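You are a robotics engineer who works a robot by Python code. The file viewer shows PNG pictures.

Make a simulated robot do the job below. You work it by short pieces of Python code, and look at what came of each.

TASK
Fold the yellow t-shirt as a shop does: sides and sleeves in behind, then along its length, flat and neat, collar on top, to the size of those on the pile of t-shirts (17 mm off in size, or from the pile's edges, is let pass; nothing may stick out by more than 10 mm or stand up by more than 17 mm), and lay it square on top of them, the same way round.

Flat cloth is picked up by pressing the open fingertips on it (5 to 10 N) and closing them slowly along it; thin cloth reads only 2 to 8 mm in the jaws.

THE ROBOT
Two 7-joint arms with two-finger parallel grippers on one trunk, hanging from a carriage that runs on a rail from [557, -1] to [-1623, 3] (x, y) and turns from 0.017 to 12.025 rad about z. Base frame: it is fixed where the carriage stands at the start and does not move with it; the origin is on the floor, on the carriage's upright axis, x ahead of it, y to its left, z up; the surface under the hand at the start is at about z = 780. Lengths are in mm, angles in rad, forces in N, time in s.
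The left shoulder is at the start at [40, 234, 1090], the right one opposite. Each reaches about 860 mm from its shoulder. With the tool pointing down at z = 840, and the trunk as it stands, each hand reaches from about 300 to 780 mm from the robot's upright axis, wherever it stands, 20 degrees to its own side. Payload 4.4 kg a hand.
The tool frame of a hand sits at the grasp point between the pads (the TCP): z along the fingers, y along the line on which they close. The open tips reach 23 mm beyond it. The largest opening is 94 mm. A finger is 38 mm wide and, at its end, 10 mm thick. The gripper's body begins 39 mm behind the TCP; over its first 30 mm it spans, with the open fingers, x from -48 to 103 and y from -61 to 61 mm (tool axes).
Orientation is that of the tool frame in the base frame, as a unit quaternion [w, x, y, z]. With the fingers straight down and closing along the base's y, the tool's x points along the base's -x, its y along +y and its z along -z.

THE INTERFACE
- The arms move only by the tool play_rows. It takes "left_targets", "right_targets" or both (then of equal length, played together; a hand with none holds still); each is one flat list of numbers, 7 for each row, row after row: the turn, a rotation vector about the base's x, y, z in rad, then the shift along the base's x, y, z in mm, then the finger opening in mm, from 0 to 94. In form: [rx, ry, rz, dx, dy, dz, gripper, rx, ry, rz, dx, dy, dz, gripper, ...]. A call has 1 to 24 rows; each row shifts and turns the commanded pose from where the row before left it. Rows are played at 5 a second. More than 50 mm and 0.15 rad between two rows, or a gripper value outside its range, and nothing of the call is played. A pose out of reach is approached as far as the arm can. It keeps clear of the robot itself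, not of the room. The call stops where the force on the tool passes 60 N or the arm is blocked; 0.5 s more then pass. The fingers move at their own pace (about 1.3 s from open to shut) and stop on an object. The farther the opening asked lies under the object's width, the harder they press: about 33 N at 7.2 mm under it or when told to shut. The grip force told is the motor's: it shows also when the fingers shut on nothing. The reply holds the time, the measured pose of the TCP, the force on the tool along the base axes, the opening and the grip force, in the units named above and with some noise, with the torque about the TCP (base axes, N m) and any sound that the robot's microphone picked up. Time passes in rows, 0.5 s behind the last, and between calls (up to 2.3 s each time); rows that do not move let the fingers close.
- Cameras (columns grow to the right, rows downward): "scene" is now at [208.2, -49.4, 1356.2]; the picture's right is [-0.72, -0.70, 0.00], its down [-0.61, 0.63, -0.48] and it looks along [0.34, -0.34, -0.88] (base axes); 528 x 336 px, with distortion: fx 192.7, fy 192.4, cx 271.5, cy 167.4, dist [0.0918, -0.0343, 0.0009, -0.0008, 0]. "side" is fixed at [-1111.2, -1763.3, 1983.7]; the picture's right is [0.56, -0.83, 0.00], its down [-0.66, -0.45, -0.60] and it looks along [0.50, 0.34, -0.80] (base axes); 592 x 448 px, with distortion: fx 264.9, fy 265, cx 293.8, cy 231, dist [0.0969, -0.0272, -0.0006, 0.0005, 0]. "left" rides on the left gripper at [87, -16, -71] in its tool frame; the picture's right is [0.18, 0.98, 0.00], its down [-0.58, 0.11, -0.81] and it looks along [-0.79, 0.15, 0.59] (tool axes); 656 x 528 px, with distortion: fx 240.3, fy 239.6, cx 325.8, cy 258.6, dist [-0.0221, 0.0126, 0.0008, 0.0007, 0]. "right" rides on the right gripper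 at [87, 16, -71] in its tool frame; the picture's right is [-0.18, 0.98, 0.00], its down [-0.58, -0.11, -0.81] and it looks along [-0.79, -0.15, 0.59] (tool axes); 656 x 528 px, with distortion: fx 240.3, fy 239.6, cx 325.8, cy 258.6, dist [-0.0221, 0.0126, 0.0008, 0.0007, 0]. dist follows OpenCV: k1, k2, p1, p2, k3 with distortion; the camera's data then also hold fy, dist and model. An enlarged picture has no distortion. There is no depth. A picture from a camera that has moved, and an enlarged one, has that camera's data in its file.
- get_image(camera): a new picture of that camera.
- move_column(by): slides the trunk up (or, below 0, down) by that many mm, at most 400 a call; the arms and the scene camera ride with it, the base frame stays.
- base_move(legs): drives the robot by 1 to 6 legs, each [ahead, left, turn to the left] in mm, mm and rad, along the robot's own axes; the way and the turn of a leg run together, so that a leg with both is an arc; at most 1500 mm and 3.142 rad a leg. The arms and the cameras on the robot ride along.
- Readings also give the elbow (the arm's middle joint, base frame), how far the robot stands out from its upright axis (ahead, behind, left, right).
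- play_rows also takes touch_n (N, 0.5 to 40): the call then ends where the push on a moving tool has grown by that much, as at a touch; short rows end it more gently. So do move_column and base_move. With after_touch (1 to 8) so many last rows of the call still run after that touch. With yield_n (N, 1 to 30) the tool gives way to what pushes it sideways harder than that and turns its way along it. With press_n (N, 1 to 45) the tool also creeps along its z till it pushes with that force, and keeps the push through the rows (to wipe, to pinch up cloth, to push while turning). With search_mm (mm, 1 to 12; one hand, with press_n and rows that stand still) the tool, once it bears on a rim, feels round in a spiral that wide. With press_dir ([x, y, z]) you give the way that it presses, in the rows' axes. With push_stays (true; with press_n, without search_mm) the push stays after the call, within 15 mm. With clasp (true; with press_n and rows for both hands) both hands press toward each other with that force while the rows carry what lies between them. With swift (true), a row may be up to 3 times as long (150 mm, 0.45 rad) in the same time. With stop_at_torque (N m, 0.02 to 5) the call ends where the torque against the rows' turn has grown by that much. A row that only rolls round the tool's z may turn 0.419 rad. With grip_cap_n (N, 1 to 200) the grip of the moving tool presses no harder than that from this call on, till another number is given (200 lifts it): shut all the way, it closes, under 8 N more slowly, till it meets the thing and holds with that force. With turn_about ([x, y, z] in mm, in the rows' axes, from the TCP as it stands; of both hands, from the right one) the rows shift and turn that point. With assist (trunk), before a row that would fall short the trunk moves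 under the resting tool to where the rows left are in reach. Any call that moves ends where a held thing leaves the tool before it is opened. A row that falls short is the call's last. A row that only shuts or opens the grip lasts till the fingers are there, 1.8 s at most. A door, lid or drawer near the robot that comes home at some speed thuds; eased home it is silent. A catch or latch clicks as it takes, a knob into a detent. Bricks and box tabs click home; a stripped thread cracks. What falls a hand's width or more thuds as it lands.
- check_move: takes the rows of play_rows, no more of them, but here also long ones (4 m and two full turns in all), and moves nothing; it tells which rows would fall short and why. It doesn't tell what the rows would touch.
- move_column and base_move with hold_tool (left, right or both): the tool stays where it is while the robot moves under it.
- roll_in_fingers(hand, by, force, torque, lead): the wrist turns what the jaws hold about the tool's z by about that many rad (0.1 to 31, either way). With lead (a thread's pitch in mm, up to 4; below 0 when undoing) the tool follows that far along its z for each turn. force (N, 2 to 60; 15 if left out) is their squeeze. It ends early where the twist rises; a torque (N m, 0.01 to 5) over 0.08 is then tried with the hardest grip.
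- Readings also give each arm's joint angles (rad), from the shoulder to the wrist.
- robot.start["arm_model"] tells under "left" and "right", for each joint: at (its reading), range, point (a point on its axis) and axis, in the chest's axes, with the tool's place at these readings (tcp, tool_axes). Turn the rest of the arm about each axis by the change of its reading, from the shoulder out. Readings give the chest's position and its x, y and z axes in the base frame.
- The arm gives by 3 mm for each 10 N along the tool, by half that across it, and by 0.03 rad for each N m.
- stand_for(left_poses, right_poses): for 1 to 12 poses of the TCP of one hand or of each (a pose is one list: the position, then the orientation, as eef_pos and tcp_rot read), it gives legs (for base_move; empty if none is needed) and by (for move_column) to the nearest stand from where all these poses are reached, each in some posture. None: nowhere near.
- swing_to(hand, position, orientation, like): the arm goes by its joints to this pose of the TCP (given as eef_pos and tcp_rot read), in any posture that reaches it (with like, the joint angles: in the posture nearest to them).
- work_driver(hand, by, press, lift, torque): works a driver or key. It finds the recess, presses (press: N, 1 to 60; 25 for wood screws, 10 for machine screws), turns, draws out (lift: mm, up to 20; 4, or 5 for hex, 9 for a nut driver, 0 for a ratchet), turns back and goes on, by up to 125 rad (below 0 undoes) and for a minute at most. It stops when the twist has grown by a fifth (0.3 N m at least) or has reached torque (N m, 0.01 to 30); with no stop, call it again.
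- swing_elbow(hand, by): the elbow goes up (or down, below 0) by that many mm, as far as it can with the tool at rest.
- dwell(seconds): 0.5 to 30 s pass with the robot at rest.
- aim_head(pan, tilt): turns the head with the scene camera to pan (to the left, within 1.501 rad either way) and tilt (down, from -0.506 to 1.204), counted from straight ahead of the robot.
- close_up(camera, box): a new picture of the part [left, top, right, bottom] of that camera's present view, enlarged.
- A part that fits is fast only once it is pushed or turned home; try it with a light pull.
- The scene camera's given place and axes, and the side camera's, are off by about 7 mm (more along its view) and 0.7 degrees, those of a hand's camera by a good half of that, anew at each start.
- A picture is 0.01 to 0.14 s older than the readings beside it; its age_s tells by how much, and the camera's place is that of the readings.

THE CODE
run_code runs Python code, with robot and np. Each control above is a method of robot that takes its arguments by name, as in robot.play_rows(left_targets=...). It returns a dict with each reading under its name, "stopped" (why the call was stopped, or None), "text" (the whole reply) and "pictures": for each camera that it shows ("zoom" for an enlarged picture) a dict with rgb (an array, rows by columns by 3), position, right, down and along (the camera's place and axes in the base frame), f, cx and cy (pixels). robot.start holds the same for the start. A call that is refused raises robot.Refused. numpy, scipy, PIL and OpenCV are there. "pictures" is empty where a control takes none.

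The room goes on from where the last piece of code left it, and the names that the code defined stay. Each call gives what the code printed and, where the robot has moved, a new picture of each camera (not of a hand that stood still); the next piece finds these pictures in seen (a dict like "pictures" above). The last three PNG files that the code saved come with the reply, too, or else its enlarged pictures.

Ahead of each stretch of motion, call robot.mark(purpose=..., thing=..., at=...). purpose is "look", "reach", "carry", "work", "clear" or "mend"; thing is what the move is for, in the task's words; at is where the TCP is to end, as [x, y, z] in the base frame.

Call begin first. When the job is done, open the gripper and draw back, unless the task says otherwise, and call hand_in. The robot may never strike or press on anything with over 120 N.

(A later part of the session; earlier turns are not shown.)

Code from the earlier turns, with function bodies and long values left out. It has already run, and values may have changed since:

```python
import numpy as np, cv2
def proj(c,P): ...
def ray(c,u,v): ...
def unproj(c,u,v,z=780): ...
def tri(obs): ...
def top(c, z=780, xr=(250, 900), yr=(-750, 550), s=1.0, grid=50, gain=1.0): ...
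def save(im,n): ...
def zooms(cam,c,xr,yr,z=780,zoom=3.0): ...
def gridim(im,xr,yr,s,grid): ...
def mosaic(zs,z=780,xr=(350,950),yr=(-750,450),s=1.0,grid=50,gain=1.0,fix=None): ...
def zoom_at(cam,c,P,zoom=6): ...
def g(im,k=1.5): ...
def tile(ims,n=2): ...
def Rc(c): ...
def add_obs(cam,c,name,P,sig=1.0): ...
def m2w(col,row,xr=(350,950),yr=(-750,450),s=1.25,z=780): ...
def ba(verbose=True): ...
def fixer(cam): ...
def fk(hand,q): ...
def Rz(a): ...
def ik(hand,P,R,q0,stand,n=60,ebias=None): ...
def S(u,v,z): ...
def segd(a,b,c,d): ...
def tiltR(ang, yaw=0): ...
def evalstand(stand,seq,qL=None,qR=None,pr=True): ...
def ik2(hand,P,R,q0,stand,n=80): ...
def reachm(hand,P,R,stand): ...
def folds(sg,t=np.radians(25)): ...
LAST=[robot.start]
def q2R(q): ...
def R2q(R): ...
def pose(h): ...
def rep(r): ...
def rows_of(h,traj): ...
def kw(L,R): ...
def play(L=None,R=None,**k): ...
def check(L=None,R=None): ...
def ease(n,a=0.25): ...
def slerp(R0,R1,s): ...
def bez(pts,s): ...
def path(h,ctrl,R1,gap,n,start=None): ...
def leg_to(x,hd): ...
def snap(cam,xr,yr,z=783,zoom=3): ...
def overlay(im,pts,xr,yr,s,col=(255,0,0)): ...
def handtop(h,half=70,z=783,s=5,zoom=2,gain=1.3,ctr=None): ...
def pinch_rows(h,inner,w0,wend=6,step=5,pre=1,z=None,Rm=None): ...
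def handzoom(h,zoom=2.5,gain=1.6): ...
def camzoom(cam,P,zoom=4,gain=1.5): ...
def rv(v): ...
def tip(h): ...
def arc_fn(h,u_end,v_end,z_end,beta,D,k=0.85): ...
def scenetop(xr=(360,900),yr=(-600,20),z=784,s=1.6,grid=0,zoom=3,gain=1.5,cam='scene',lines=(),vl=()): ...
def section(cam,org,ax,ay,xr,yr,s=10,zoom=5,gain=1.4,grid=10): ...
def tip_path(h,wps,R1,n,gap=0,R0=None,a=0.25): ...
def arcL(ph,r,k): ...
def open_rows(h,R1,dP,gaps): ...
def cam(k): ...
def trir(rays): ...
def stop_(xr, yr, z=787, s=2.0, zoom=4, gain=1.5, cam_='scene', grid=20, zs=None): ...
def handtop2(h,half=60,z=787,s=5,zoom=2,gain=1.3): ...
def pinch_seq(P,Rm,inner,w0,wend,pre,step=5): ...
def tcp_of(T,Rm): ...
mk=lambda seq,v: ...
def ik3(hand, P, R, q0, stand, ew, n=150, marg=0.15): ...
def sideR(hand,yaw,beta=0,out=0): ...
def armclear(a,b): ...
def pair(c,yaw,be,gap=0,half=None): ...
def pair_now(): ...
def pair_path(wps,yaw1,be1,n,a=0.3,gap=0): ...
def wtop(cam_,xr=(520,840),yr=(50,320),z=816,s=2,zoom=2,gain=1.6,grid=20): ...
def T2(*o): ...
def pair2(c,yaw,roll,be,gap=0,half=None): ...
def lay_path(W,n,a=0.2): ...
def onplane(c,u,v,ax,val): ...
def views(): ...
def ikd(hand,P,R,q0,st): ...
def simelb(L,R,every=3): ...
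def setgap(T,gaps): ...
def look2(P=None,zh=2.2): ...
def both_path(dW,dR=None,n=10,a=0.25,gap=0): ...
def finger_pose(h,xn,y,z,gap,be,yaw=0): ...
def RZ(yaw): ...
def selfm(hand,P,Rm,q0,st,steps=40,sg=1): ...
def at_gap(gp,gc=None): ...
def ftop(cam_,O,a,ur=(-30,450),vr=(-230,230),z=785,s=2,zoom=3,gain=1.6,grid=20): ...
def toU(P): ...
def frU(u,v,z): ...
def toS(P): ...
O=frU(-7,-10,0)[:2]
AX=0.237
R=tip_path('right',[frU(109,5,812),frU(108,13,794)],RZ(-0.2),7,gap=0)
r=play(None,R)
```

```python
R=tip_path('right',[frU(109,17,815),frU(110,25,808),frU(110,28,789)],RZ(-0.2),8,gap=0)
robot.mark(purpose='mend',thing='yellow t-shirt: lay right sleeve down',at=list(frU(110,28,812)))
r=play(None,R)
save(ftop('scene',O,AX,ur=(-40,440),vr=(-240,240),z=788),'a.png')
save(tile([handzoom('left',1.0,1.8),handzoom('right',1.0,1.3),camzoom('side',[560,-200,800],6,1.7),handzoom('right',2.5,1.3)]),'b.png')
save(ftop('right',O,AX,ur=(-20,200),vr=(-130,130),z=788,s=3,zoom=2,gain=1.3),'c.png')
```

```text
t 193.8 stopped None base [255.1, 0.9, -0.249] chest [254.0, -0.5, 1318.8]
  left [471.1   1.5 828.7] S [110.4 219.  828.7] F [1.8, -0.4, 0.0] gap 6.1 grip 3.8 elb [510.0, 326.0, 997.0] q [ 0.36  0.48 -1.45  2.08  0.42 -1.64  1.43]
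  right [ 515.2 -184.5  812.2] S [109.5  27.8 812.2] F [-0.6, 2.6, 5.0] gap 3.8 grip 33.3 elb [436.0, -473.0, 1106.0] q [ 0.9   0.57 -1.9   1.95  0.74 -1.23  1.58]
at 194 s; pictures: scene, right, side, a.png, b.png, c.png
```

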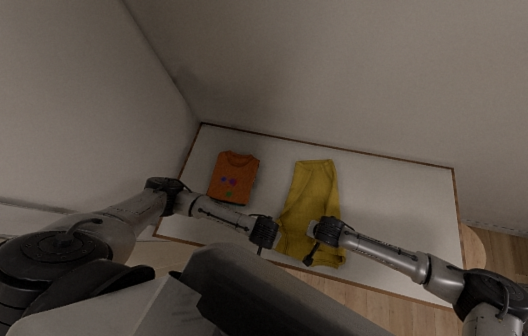

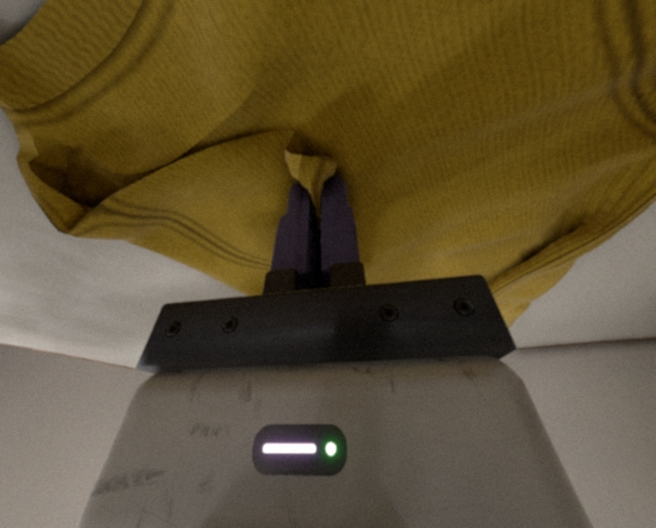

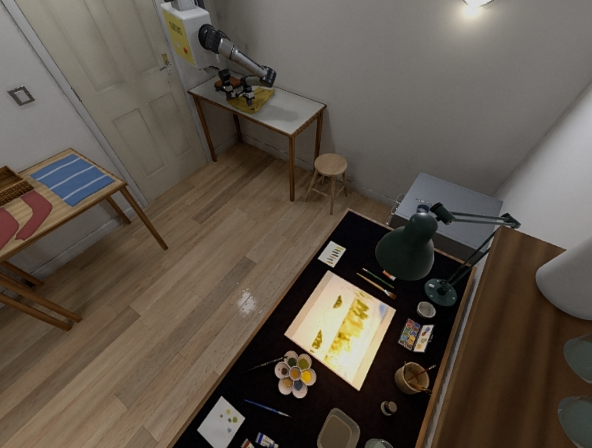

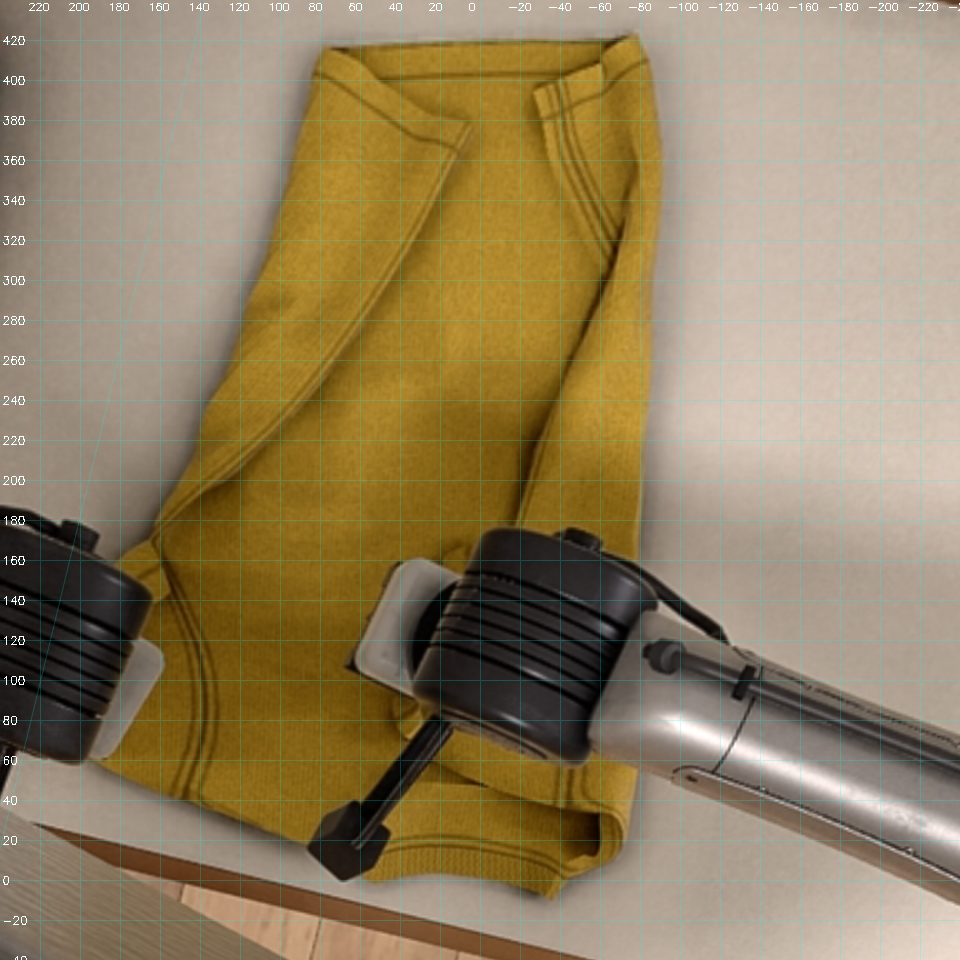

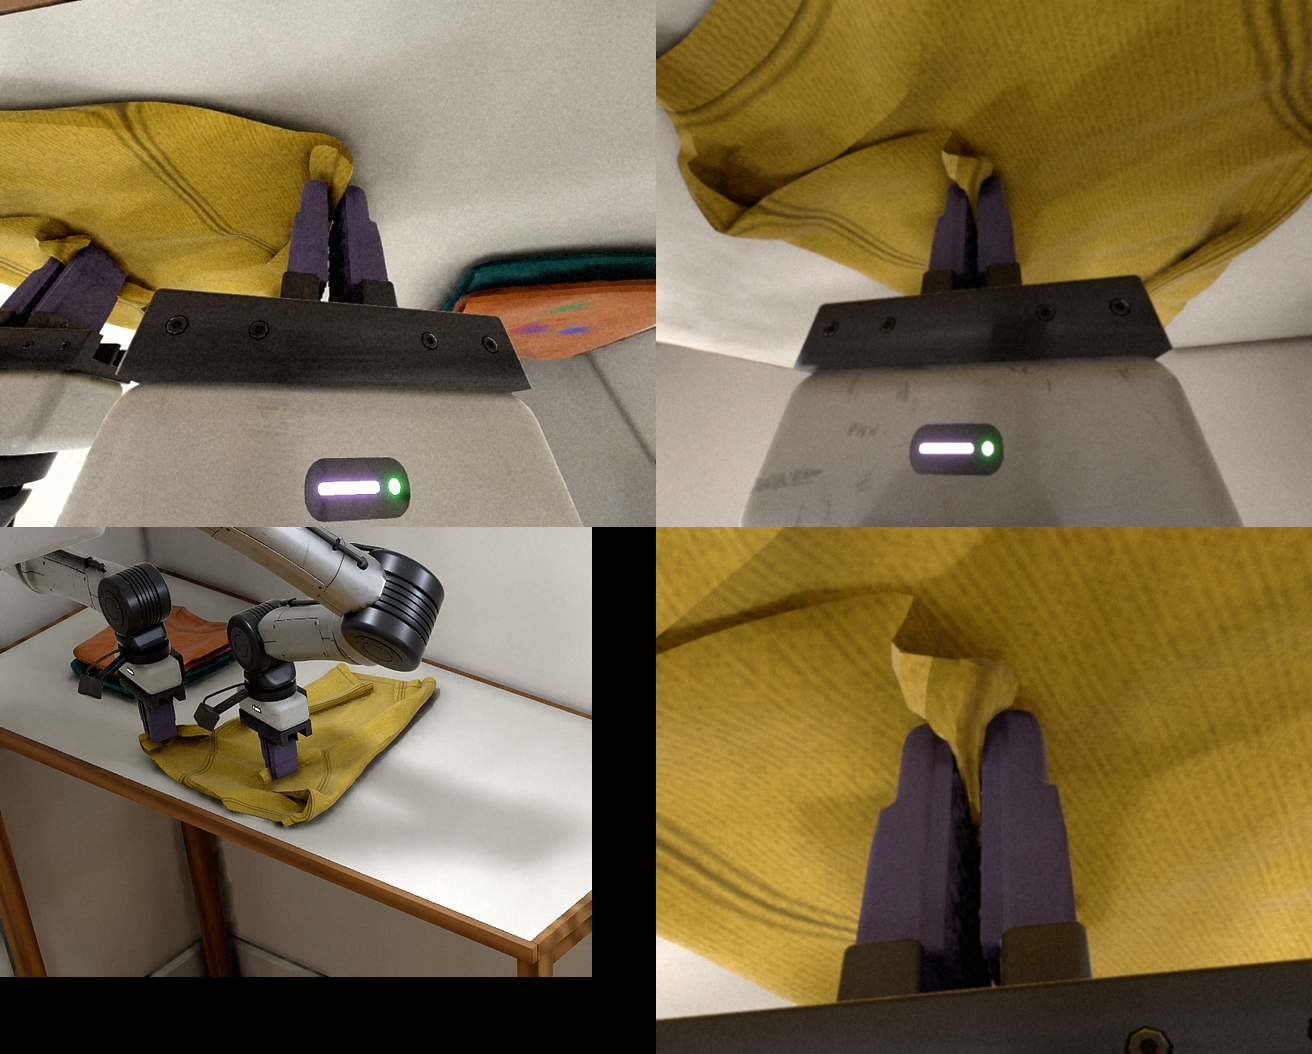

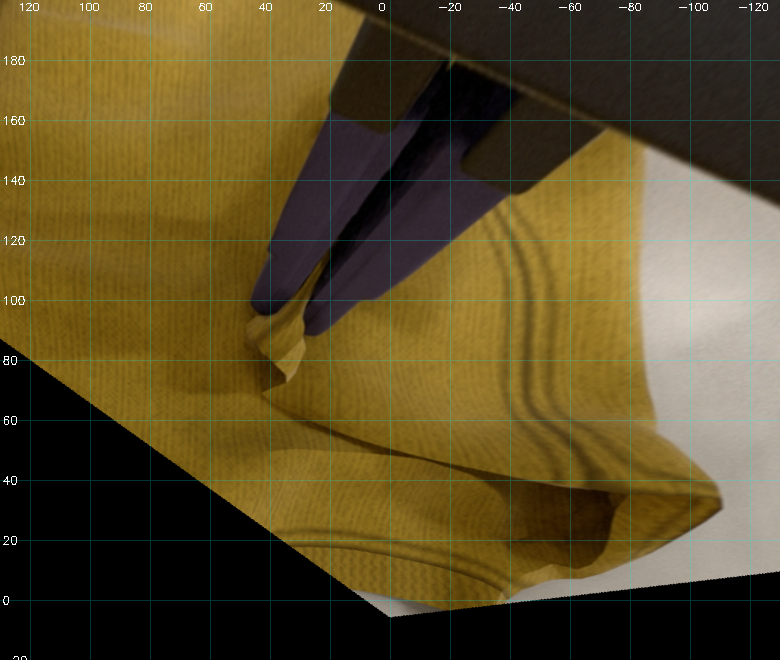

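```python
t0=tip('right');Rm=RZ(-0.2); ya=Rm[:,1]; t0[2]=786.0
robot.mark(purpose='mend',thing='yellow t-shirt: let go of right cuff',at=list(t0+ya*25+[0,0,70]))
R=[(tcp_of(t0,Rm),Rm,0)]+[(tcp_of(t0+ya*(gp-4)/2,Rm),Rm,gp) for gp in[12,20,28,36,44,52,56,56]]
t1=t0+ya*26
R+=[(tcp_of(t1+np.array([0,0,40])*e,Rm),Rm,56) for e in ease(4)]
r=play(None,R)
save(ftop('scene',O,AX,ur=(-40,440),vr=(-240,240),z=788),'a.png')
save(tile([handzoom('left',1.0,1.8),handzoom('right',1.0,1.3),camzoom('side',[560,-200,800],6,1.7),handzoom('right',2.5,1.3)]),'b.png')
```

```text
t 196.8 stopped None base [255.1, 0.9, -0.249] chest [253.9, -0.5, 1318.8]
  left [471.    1.6 828.7] S [110.3 219.1 828.7] F [0.2, 0.5, -0.2] gap 6.1 grip 3.4 elb [510.0, 326.0, 997.0] q [ 0.36  0.48 -1.45  2.08  0.42 -1.64  1.43]
  right [ 520.2 -159.5  848.8] S [120.3  50.9 848.8] F [-1.5, 1.1, 0.6] gap 55.6 grip 0.0 elb [454.0, -463.0, 1113.0] q [ 0.94  0.53 -1.87  2.02  0.78 -1.32  1.62]
at 197 s; pictures: scene, right, side, a.png, b.png
```

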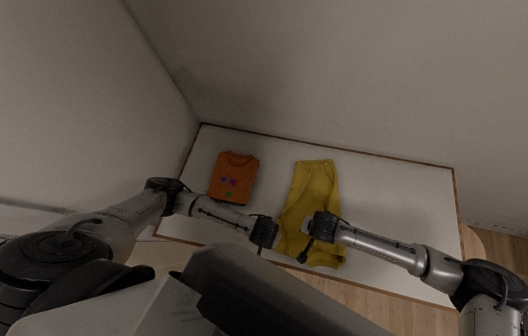

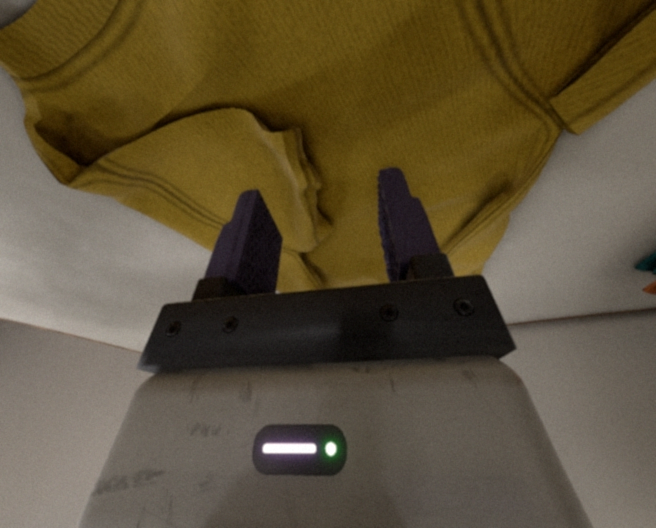

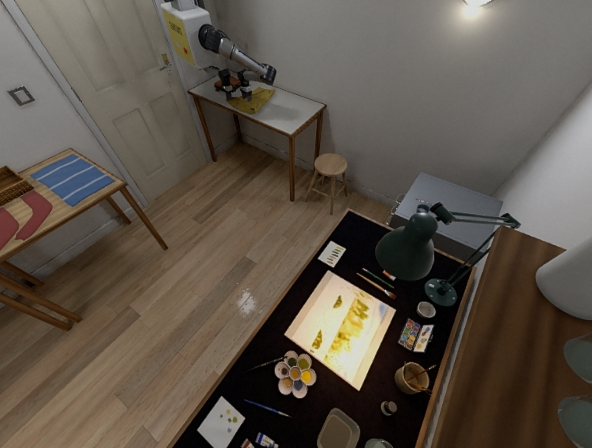

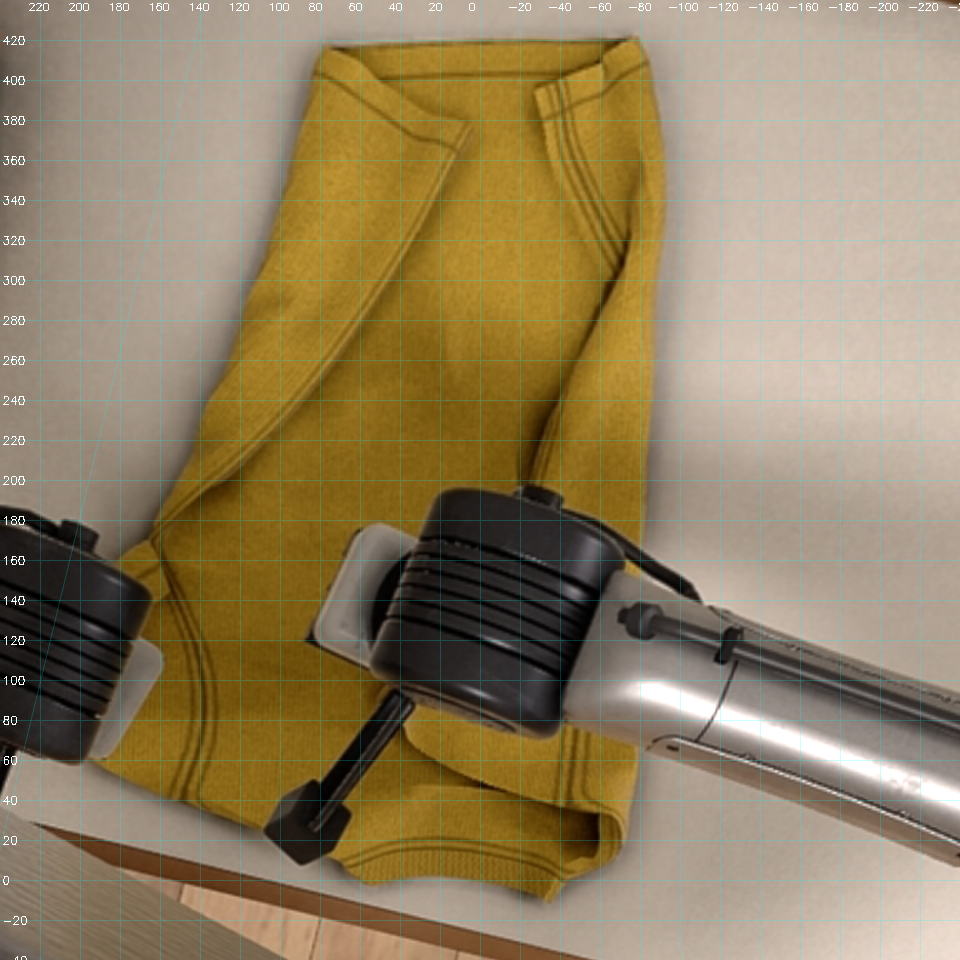

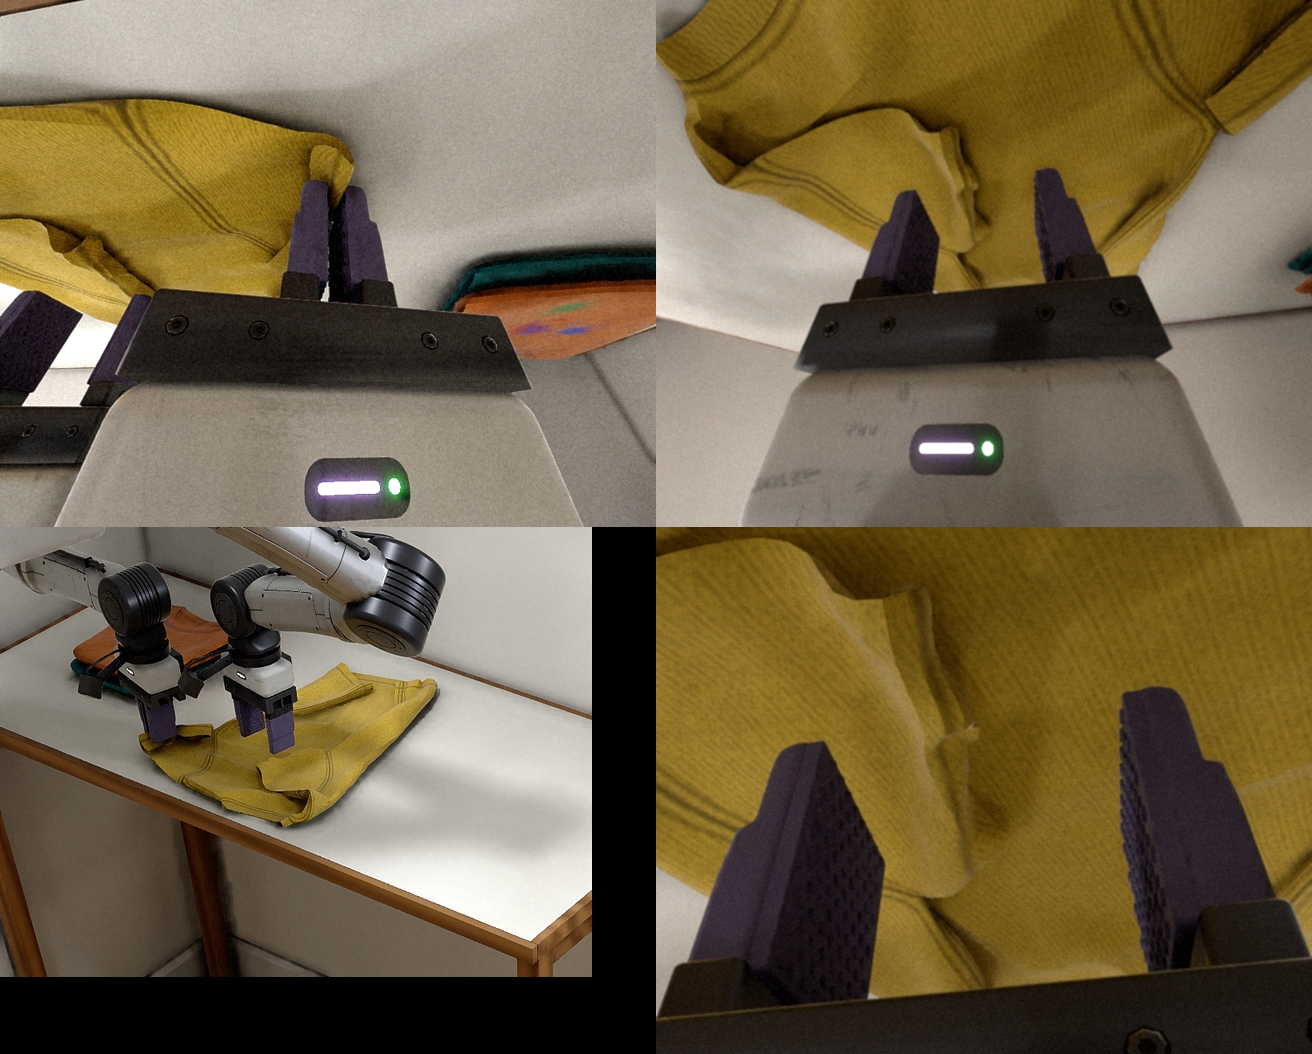

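```python
Pq=frU(110,35,795)
zl=zoom_at('left',robot.get_image(camera='left')['pictures']['left'],Pq,4)
zr=zoom_at('right',robot.get_image(camera='right')['pictures']['right'],Pq,3.5)
save(tile([g(zl['rgb'],1.6),g(zr['rgb'],1.6)]),'a.png')
save(tile([ftop('right',O,AX,ur=(0,200),vr=(-90,110),z=792,s=3,zoom=2,gain=1.5),ftop('left',O,AX,ur=(0,200),vr=(-90,110),z=792,s=3,zoom=2,gain=1.6)]),'b.png')
```

```text
at 197 s; pictures: a.png, b.png
```

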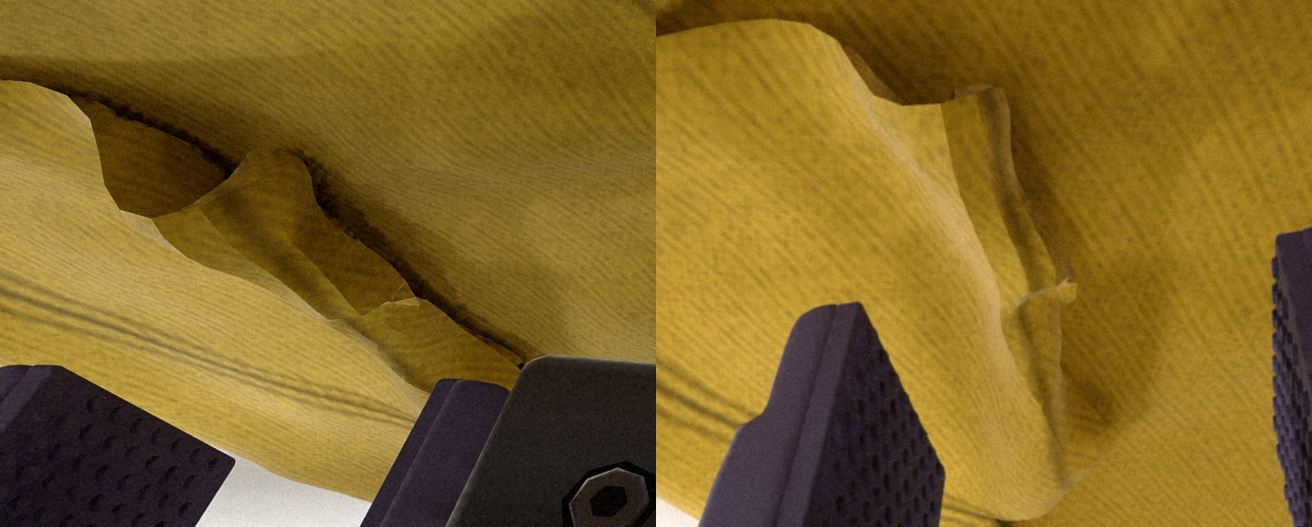

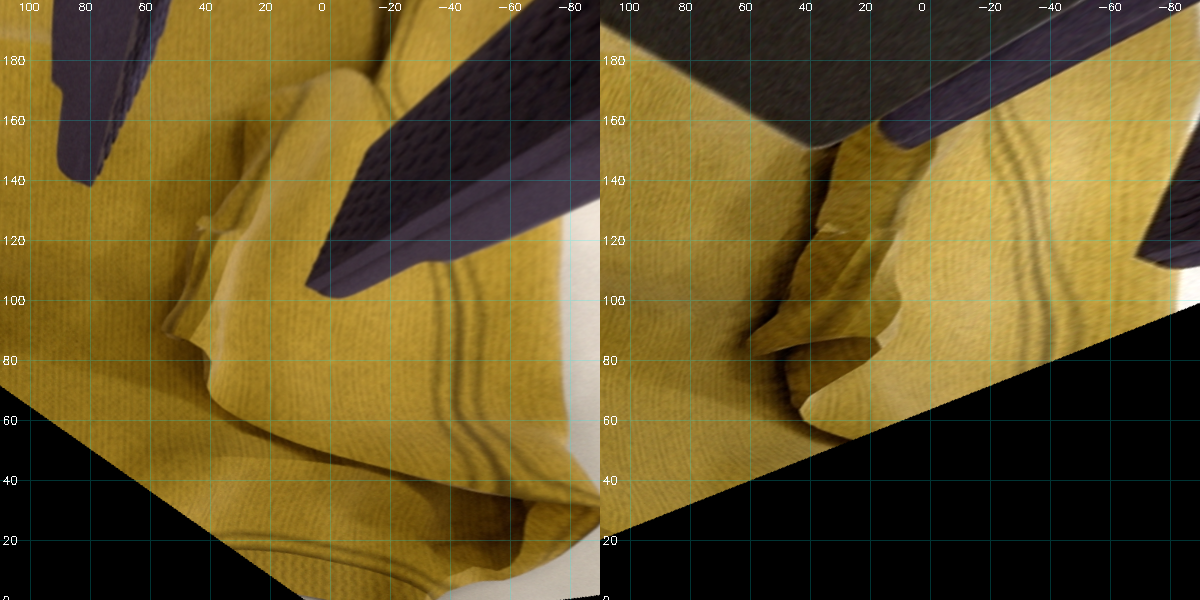

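```python
Rm=RZ(-0.2); ya=Rm[:,1]
t0=frU(103,38,785.3)-ya*27
robot.mark(purpose='mend',thing='yellow t-shirt: iron right cuff flat',at=list(t0+ya*28+[0,0,23]))
R=tip_path('right',[t0+ya*6+[0,0,26],t0],Rm,8,gap=12)
R+=[(tcp_of(t0+ya*(gp-12)/2,Rm),Rm,gp) for gp in[12,19,26,33,40,47,54,61,68,68]]
t1=t0+ya*28
R+=[(tcp_of(t1+np.array([0,0,42])*e,Rm),Rm,68) for e in ease(4)]
r=play(None,R)
save(tile([handzoom('left',1.0,1.8),handzoom('right',1.0,1.3),camzoom('side',[560,-200,800],6,1.7),camzoom('left',frU(110,35,795),3.5,1.6)]),'b.png')
```

```text
t 201.7 stopped None base [255.1, 0.9, -0.249] chest [254.0, -0.5, 1319.8]
  left [471.    1.6 828.7] S [110.3 219.1 828.7] F [-1.4, 0.4, -1.0] gap 6.1 grip 3.4 elb [510.0, 326.0, 998.0] q [ 0.36  0.48 -1.45  2.08  0.41 -1.64  1.43]
  right [ 506.9 -175.   849.9] S [103.7  39.  849.9] F [-0.5, 0.2, 1.4] gap 68.2 grip 0.1 elb [440.0, -477.0, 1116.0] q [ 0.93  0.58 -1.87  2.06  0.76 -1.32  1.63]
at 202 s; pictures: scene, right, side, b.png
```

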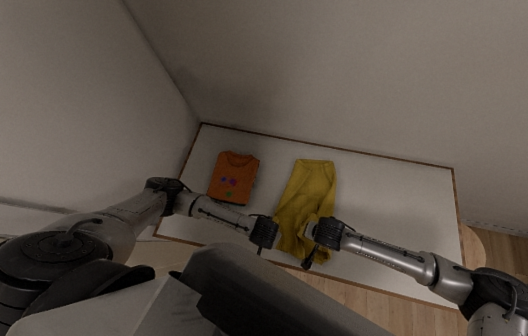

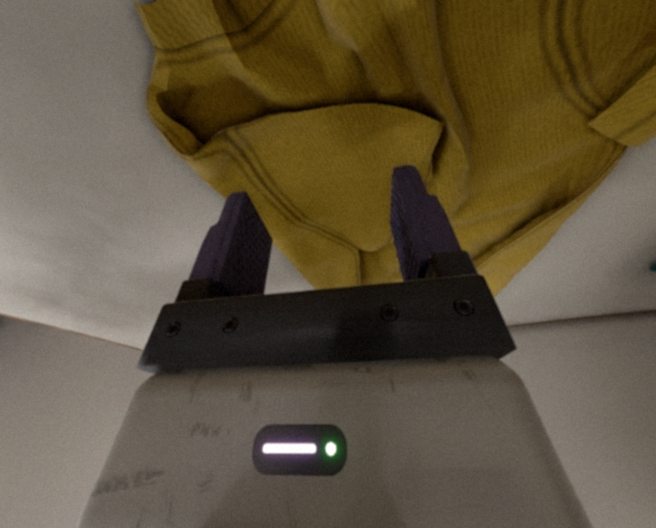

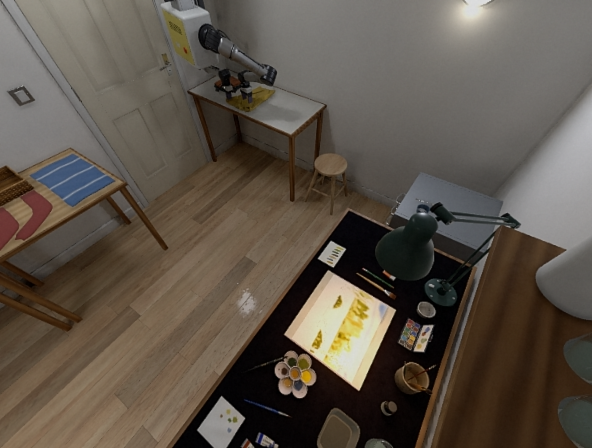

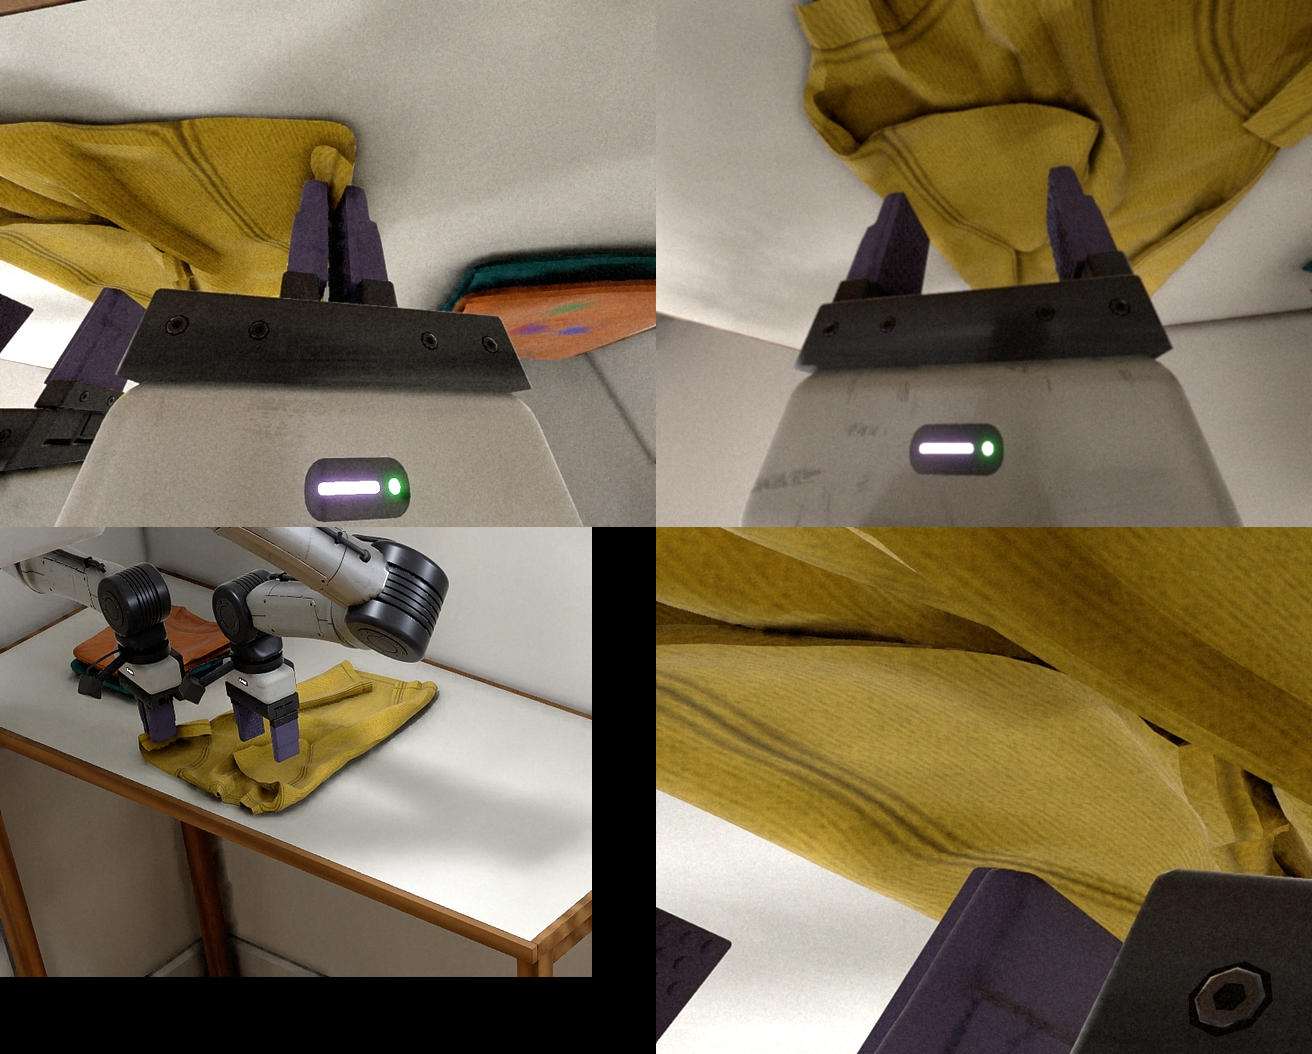

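```python
save(ftop('scene',O,AX,ur=(-40,440),vr=(-200,240),z=788),'a.png')
save(tile([ftop('right',O,AX,ur=(-10,210),vr=(-70,150),z=792,s=3,zoom=2,gain=1.5),ftop('left',O,AX,ur=(-10,210),vr=(-70,150),z=792,s=3,zoom=2,gain=1.6)]),'b.png')
```

```text
at 202 s; pictures: a.png, b.png
```

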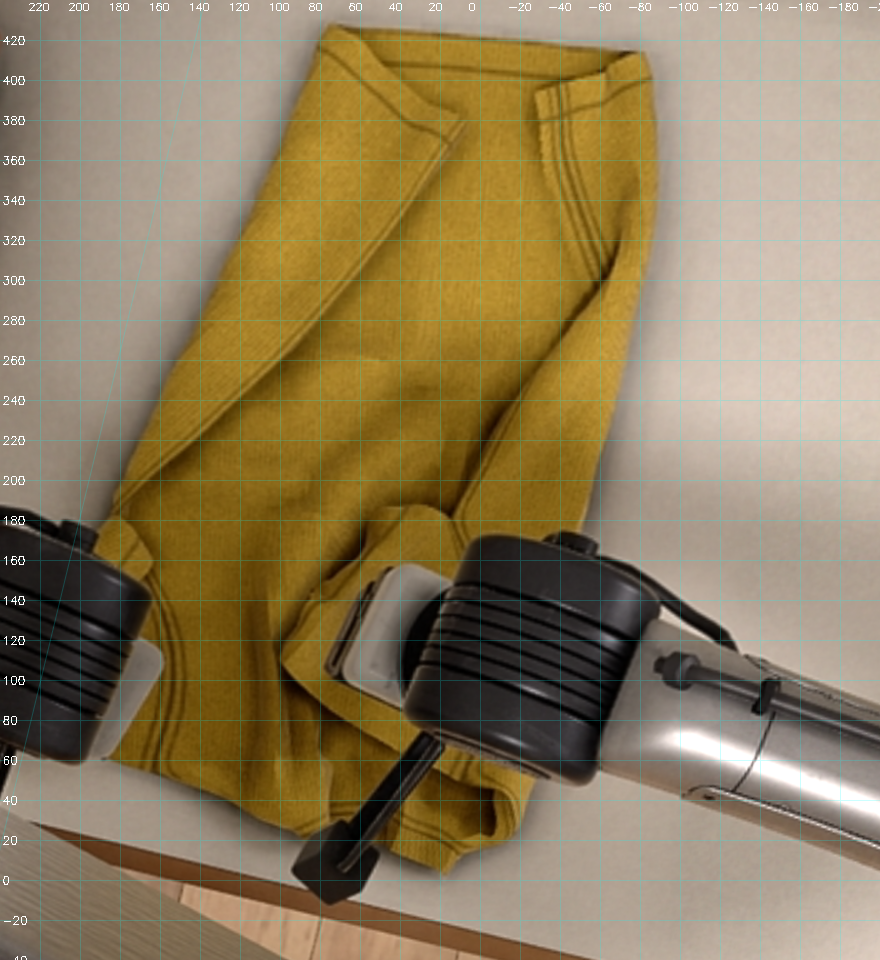

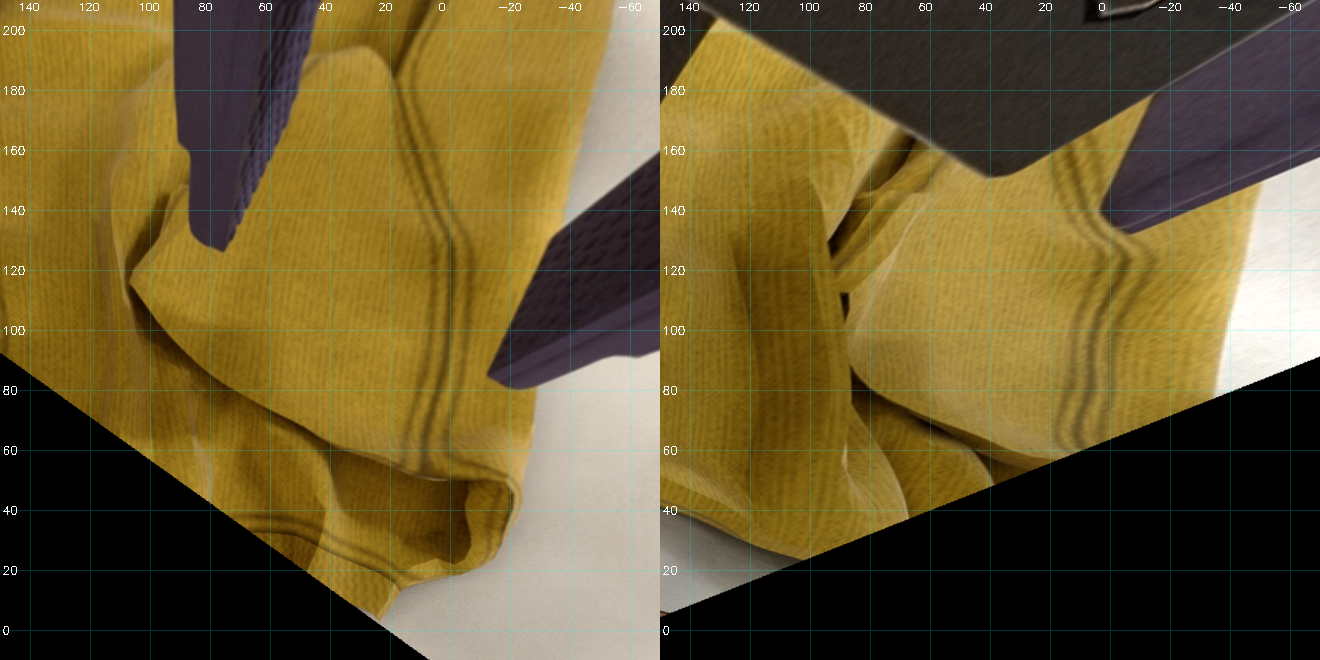

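```python
Rm=RZ(-0.2)
t0=frU(106,44,785.0); t1=frU(86,-11,785.0)
robot.mark(purpose='mend',thing='yellow t-shirt: slide right side back flat',at=list(t1+[0,0,23]))
R=tip_path('right',[t0],Rm,6,gap=68)
r=play(None,R)
R=[(tcp_of(t0,Rm),Rm,68)]*2+[(tcp_of(t0+(t1-t0)*e,Rm),Rm,68) for e in ease(10)]
r=play(None,R,press_n=7)
save(ftop('scene',O,AX,ur=(-40,440),vr=(-200,240),z=788),'a.png')
save(tile([handzoom('left',1.0,1.8),handzoom('right',1.0,1.3),camzoom('side',[560,-200,800],6,1.7),camzoom('left',frU(110,35,795),3.5,1.6)]),'b.png')
```

```text
t 203.3 stopped None base [255.1, 0.9, -0.249] chest [253.9, -0.5, 1318.8]
  left [470.9   1.5 828.7] S [110.2 219.  828.7] F [0.5, 1.4, -0.7] gap 6.1 grip 4.1 elb [510.0, 326.0, 997.0] q [ 0.36  0.48 -1.45  2.08  0.42 -1.64  1.43]
  right [ 508.  -169.9  809.1] S [106.   43.7 809.1] F [0.6, 1.2, 5.3] gap 68.2 grip 0.1 elb [438.0, -464.0, 1098.0] q [ 0.88  0.55 -1.9   1.95  0.72 -1.24  1.61]
t 206.0 stopped None base [255.1, 0.9, -0.249] chest [254.1, -0.5, 1318.8]
  left [471.2   1.4 828.7] S [110.4 218.8 828.7] F [0.7, 0.0, -0.9] gap 6.1 grip 3.7 elb [510.0, 326.0, 997.0] q [ 0.36  0.48 -1.45  2.08  0.42 -1.64  1.43]
  right [ 501.7 -226.6  808.3] S [ 86.5 -10.  808.3] F [2.1, 3.0, 8.5] gap 68.6 grip 0.7 elb [409.0, -503.0, 1119.0] q [ 0.9   0.69 -1.91  1.98  0.73 -1.17  1.51]
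at 206 s; pictures: scene, right, side, a.png, b.png
```

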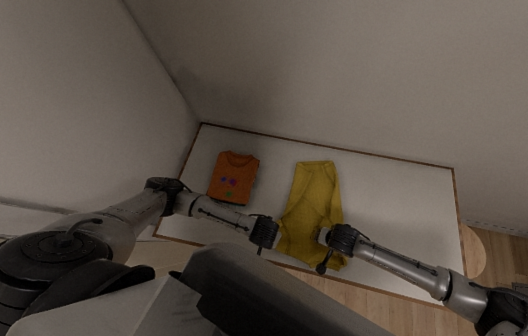

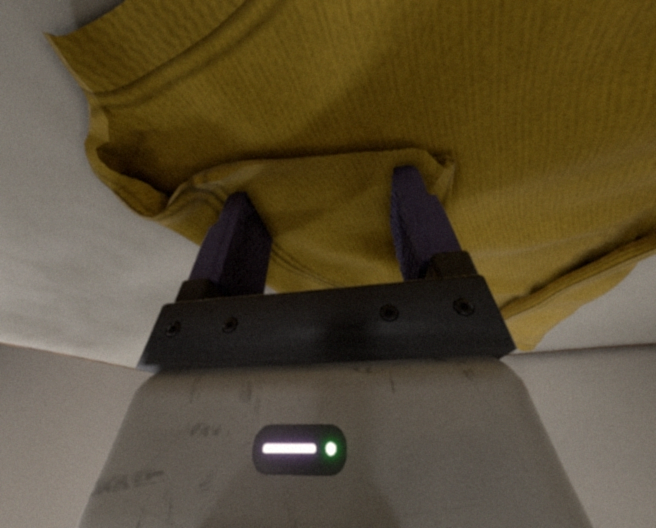

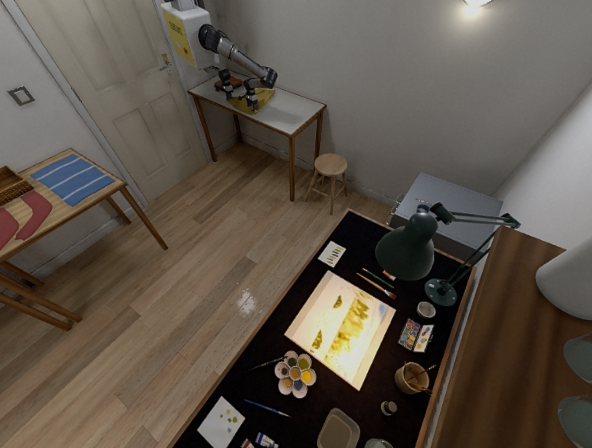

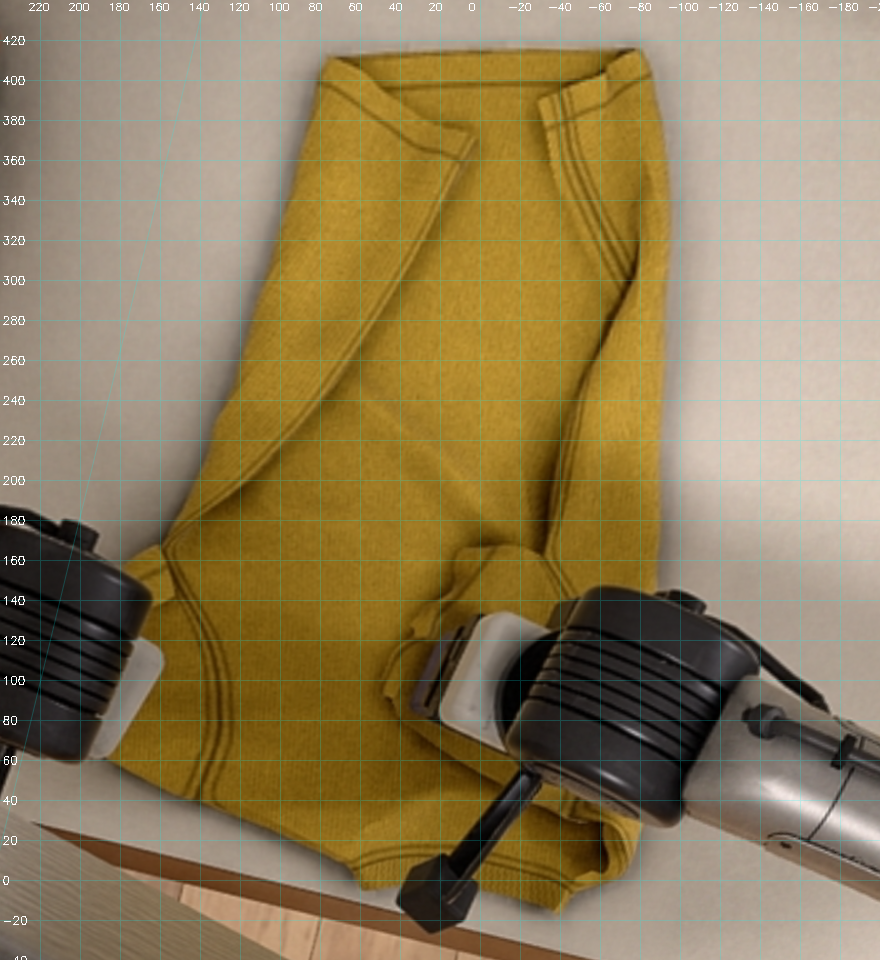

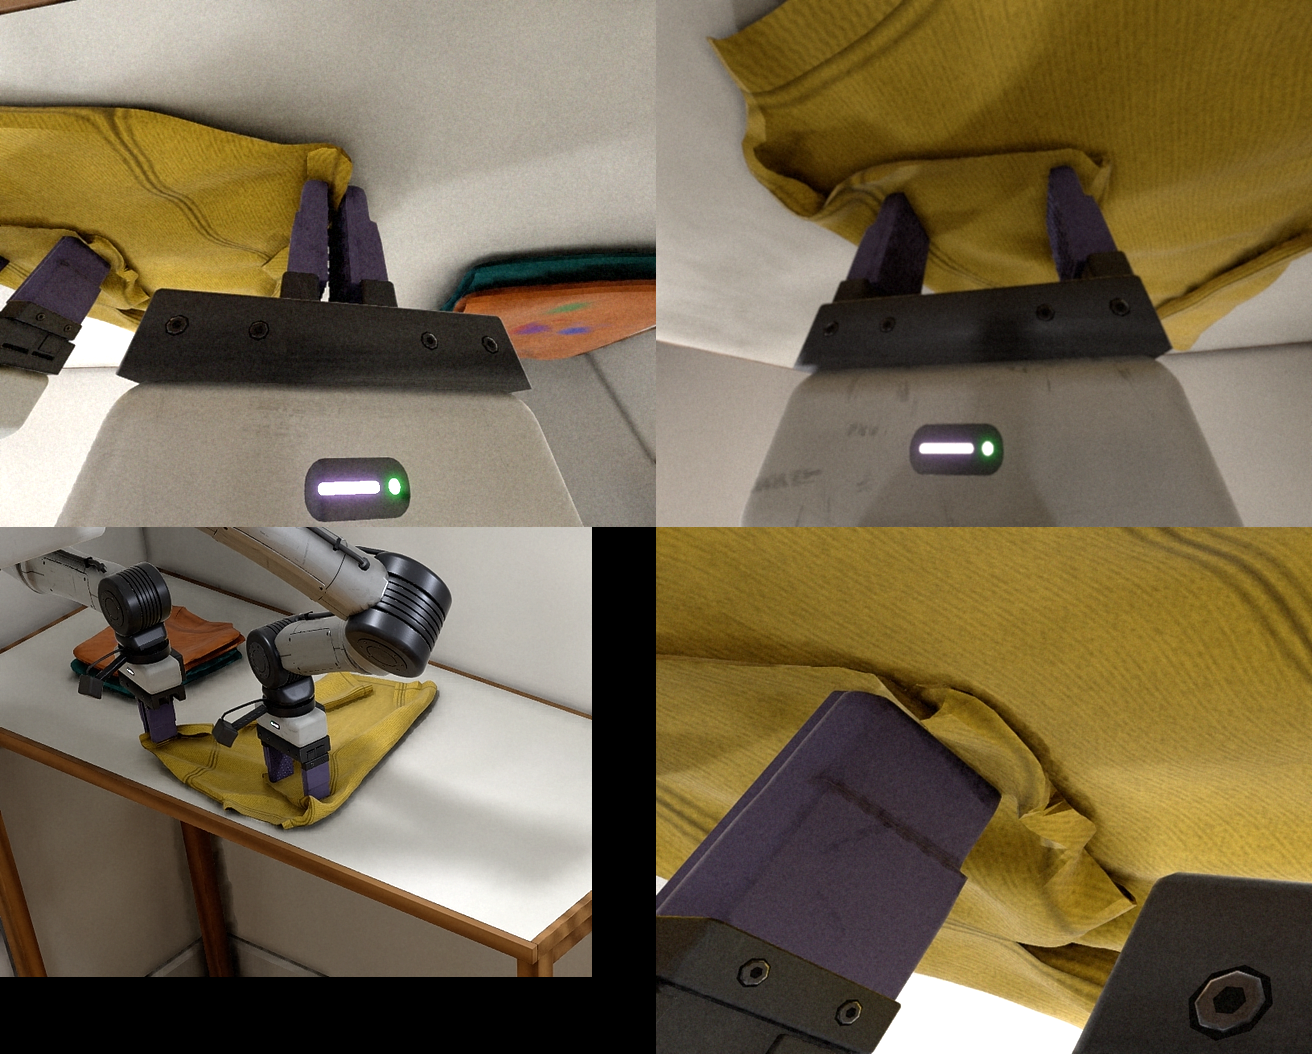

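```python
t0=tip('right')
R=tip_path('right',[t0+[3,-3,25],frU(170,-110,860),frU(310,-160,860)],RZ(AX),16,gap=40)
L=tip_path('left',[frU(110,185,858),frU(110,100,892),frU(110,20,868),frU(110,-24,828)],RZ(0.72),20,gap=0)
L=[(pose('left')[0],pose('left')[1],0)]*4+L; R+=[R[-1]]*8
R=setgap(R,[68,68,68,68,60,50,40])
check(L,R); simelb(L,R,4)
```

```text
left_targets 24 max step 21.9 0.065
right_targets 24 max step 31.4 0.034
every row is in reach
3 0 0 [510. 326. 996.] [ 414. -512. 1136.] [ 0.37  0.48 -1.45  2.08  0.41 -1.64  1.43] [ 0.96  0.71 -1.91  2.04  0.77 -1.2   1.44]
7 0 0 [509. 311. 991.] [ 425. -535. 1190.] [ 0.36  0.43 -1.39  2.13  0.43 -1.75  1.54] [ 1.14  0.78 -1.89  1.94  1.01 -1.14  1.07]
11 0 0 [507. 244. 978.] [ 470. -507. 1205.] [ 0.38  0.25 -1.27  2.1   0.46 -1.93  1.76] [ 1.23  0.65 -1.85  1.59  1.26 -1.1   0.65]
15 0 0 [498. 161. 978.] [ 506. -468. 1198.] [ 0.4   0.03 -1.2   1.86  0.41 -1.95  1.92] [ 1.23  0.51 -1.82  1.32  1.36 -1.1   0.41]
19 0 0 [480. 107. 984.] [ 506. -468. 1198.] [ 0.39 -0.12 -1.16  1.56  0.32 -1.82  2.06] [ 1.23  0.51 -1.82  1.32  1.36 -1.1   0.41]
23 0 0 [471.  86. 988.] [ 506. -468. 1198.] [ 0.39 -0.19 -1.13  1.41  0.28 -1.74  2.14] [ 1.23  0.51 -1.82  1.32  1.36 -1.1   0.41]
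at 206 s; pictures: scene, side
```

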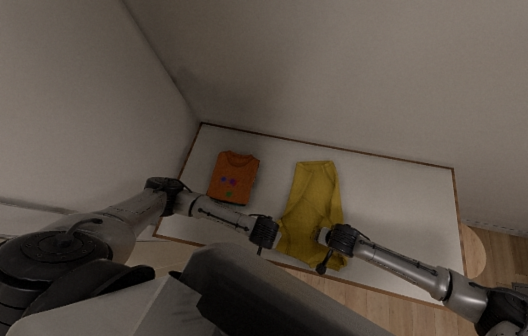

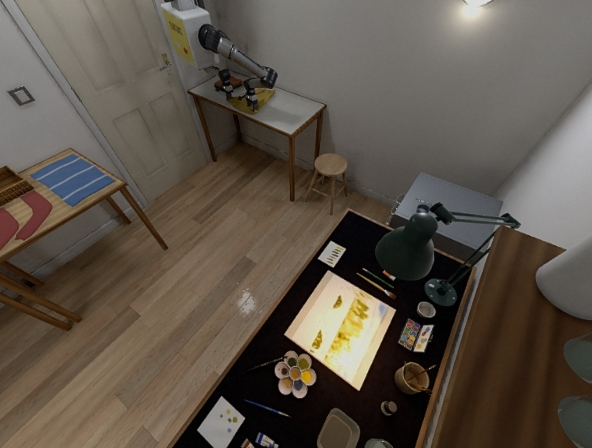

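```python
robot.mark(purpose='mend',thing='yellow t-shirt: fold left side and sleeve in',at=list(frU(110,-24,851)))
r=play(L,R)
save(ftop('scene',O,AX,ur=(-40,440),vr=(-200,200),z=788),'a.png')
save(tile([handzoom('left',1.0,1.8),handzoom('right',1.0,1.3),camzoom('side',[560,-200,800],6,1.7),handzoom('left',2.5,1.6)]),'b.png')
```

```text
t 211.3 stopped None base [255.1, 0.9, -0.249] chest [253.8, -0.5, 1319.0]
  left [ 527.1 -234.5  851.2] S [109.4 -23.6 851.2] F [0.5, 0.5, -0.5] gap 4.3 grip 32.7 elb [517.0, 93.0, 1006.0] q [ 0.53 -0.13 -1.31  1.42  0.48 -1.68  2.31]
  right [ 753.7 -321.   881.3] S [ 309.3 -160.9  881.3] F [-0.1, -1.5, 0.9] gap 39.8 grip 0.0 elb [505.0, -468.0, 1195.0] q [ 1.22  0.51 -1.81  1.31  1.35 -1.11  0.41]
at 212 s; pictures: scene, right, left, side, a.png, b.png
```

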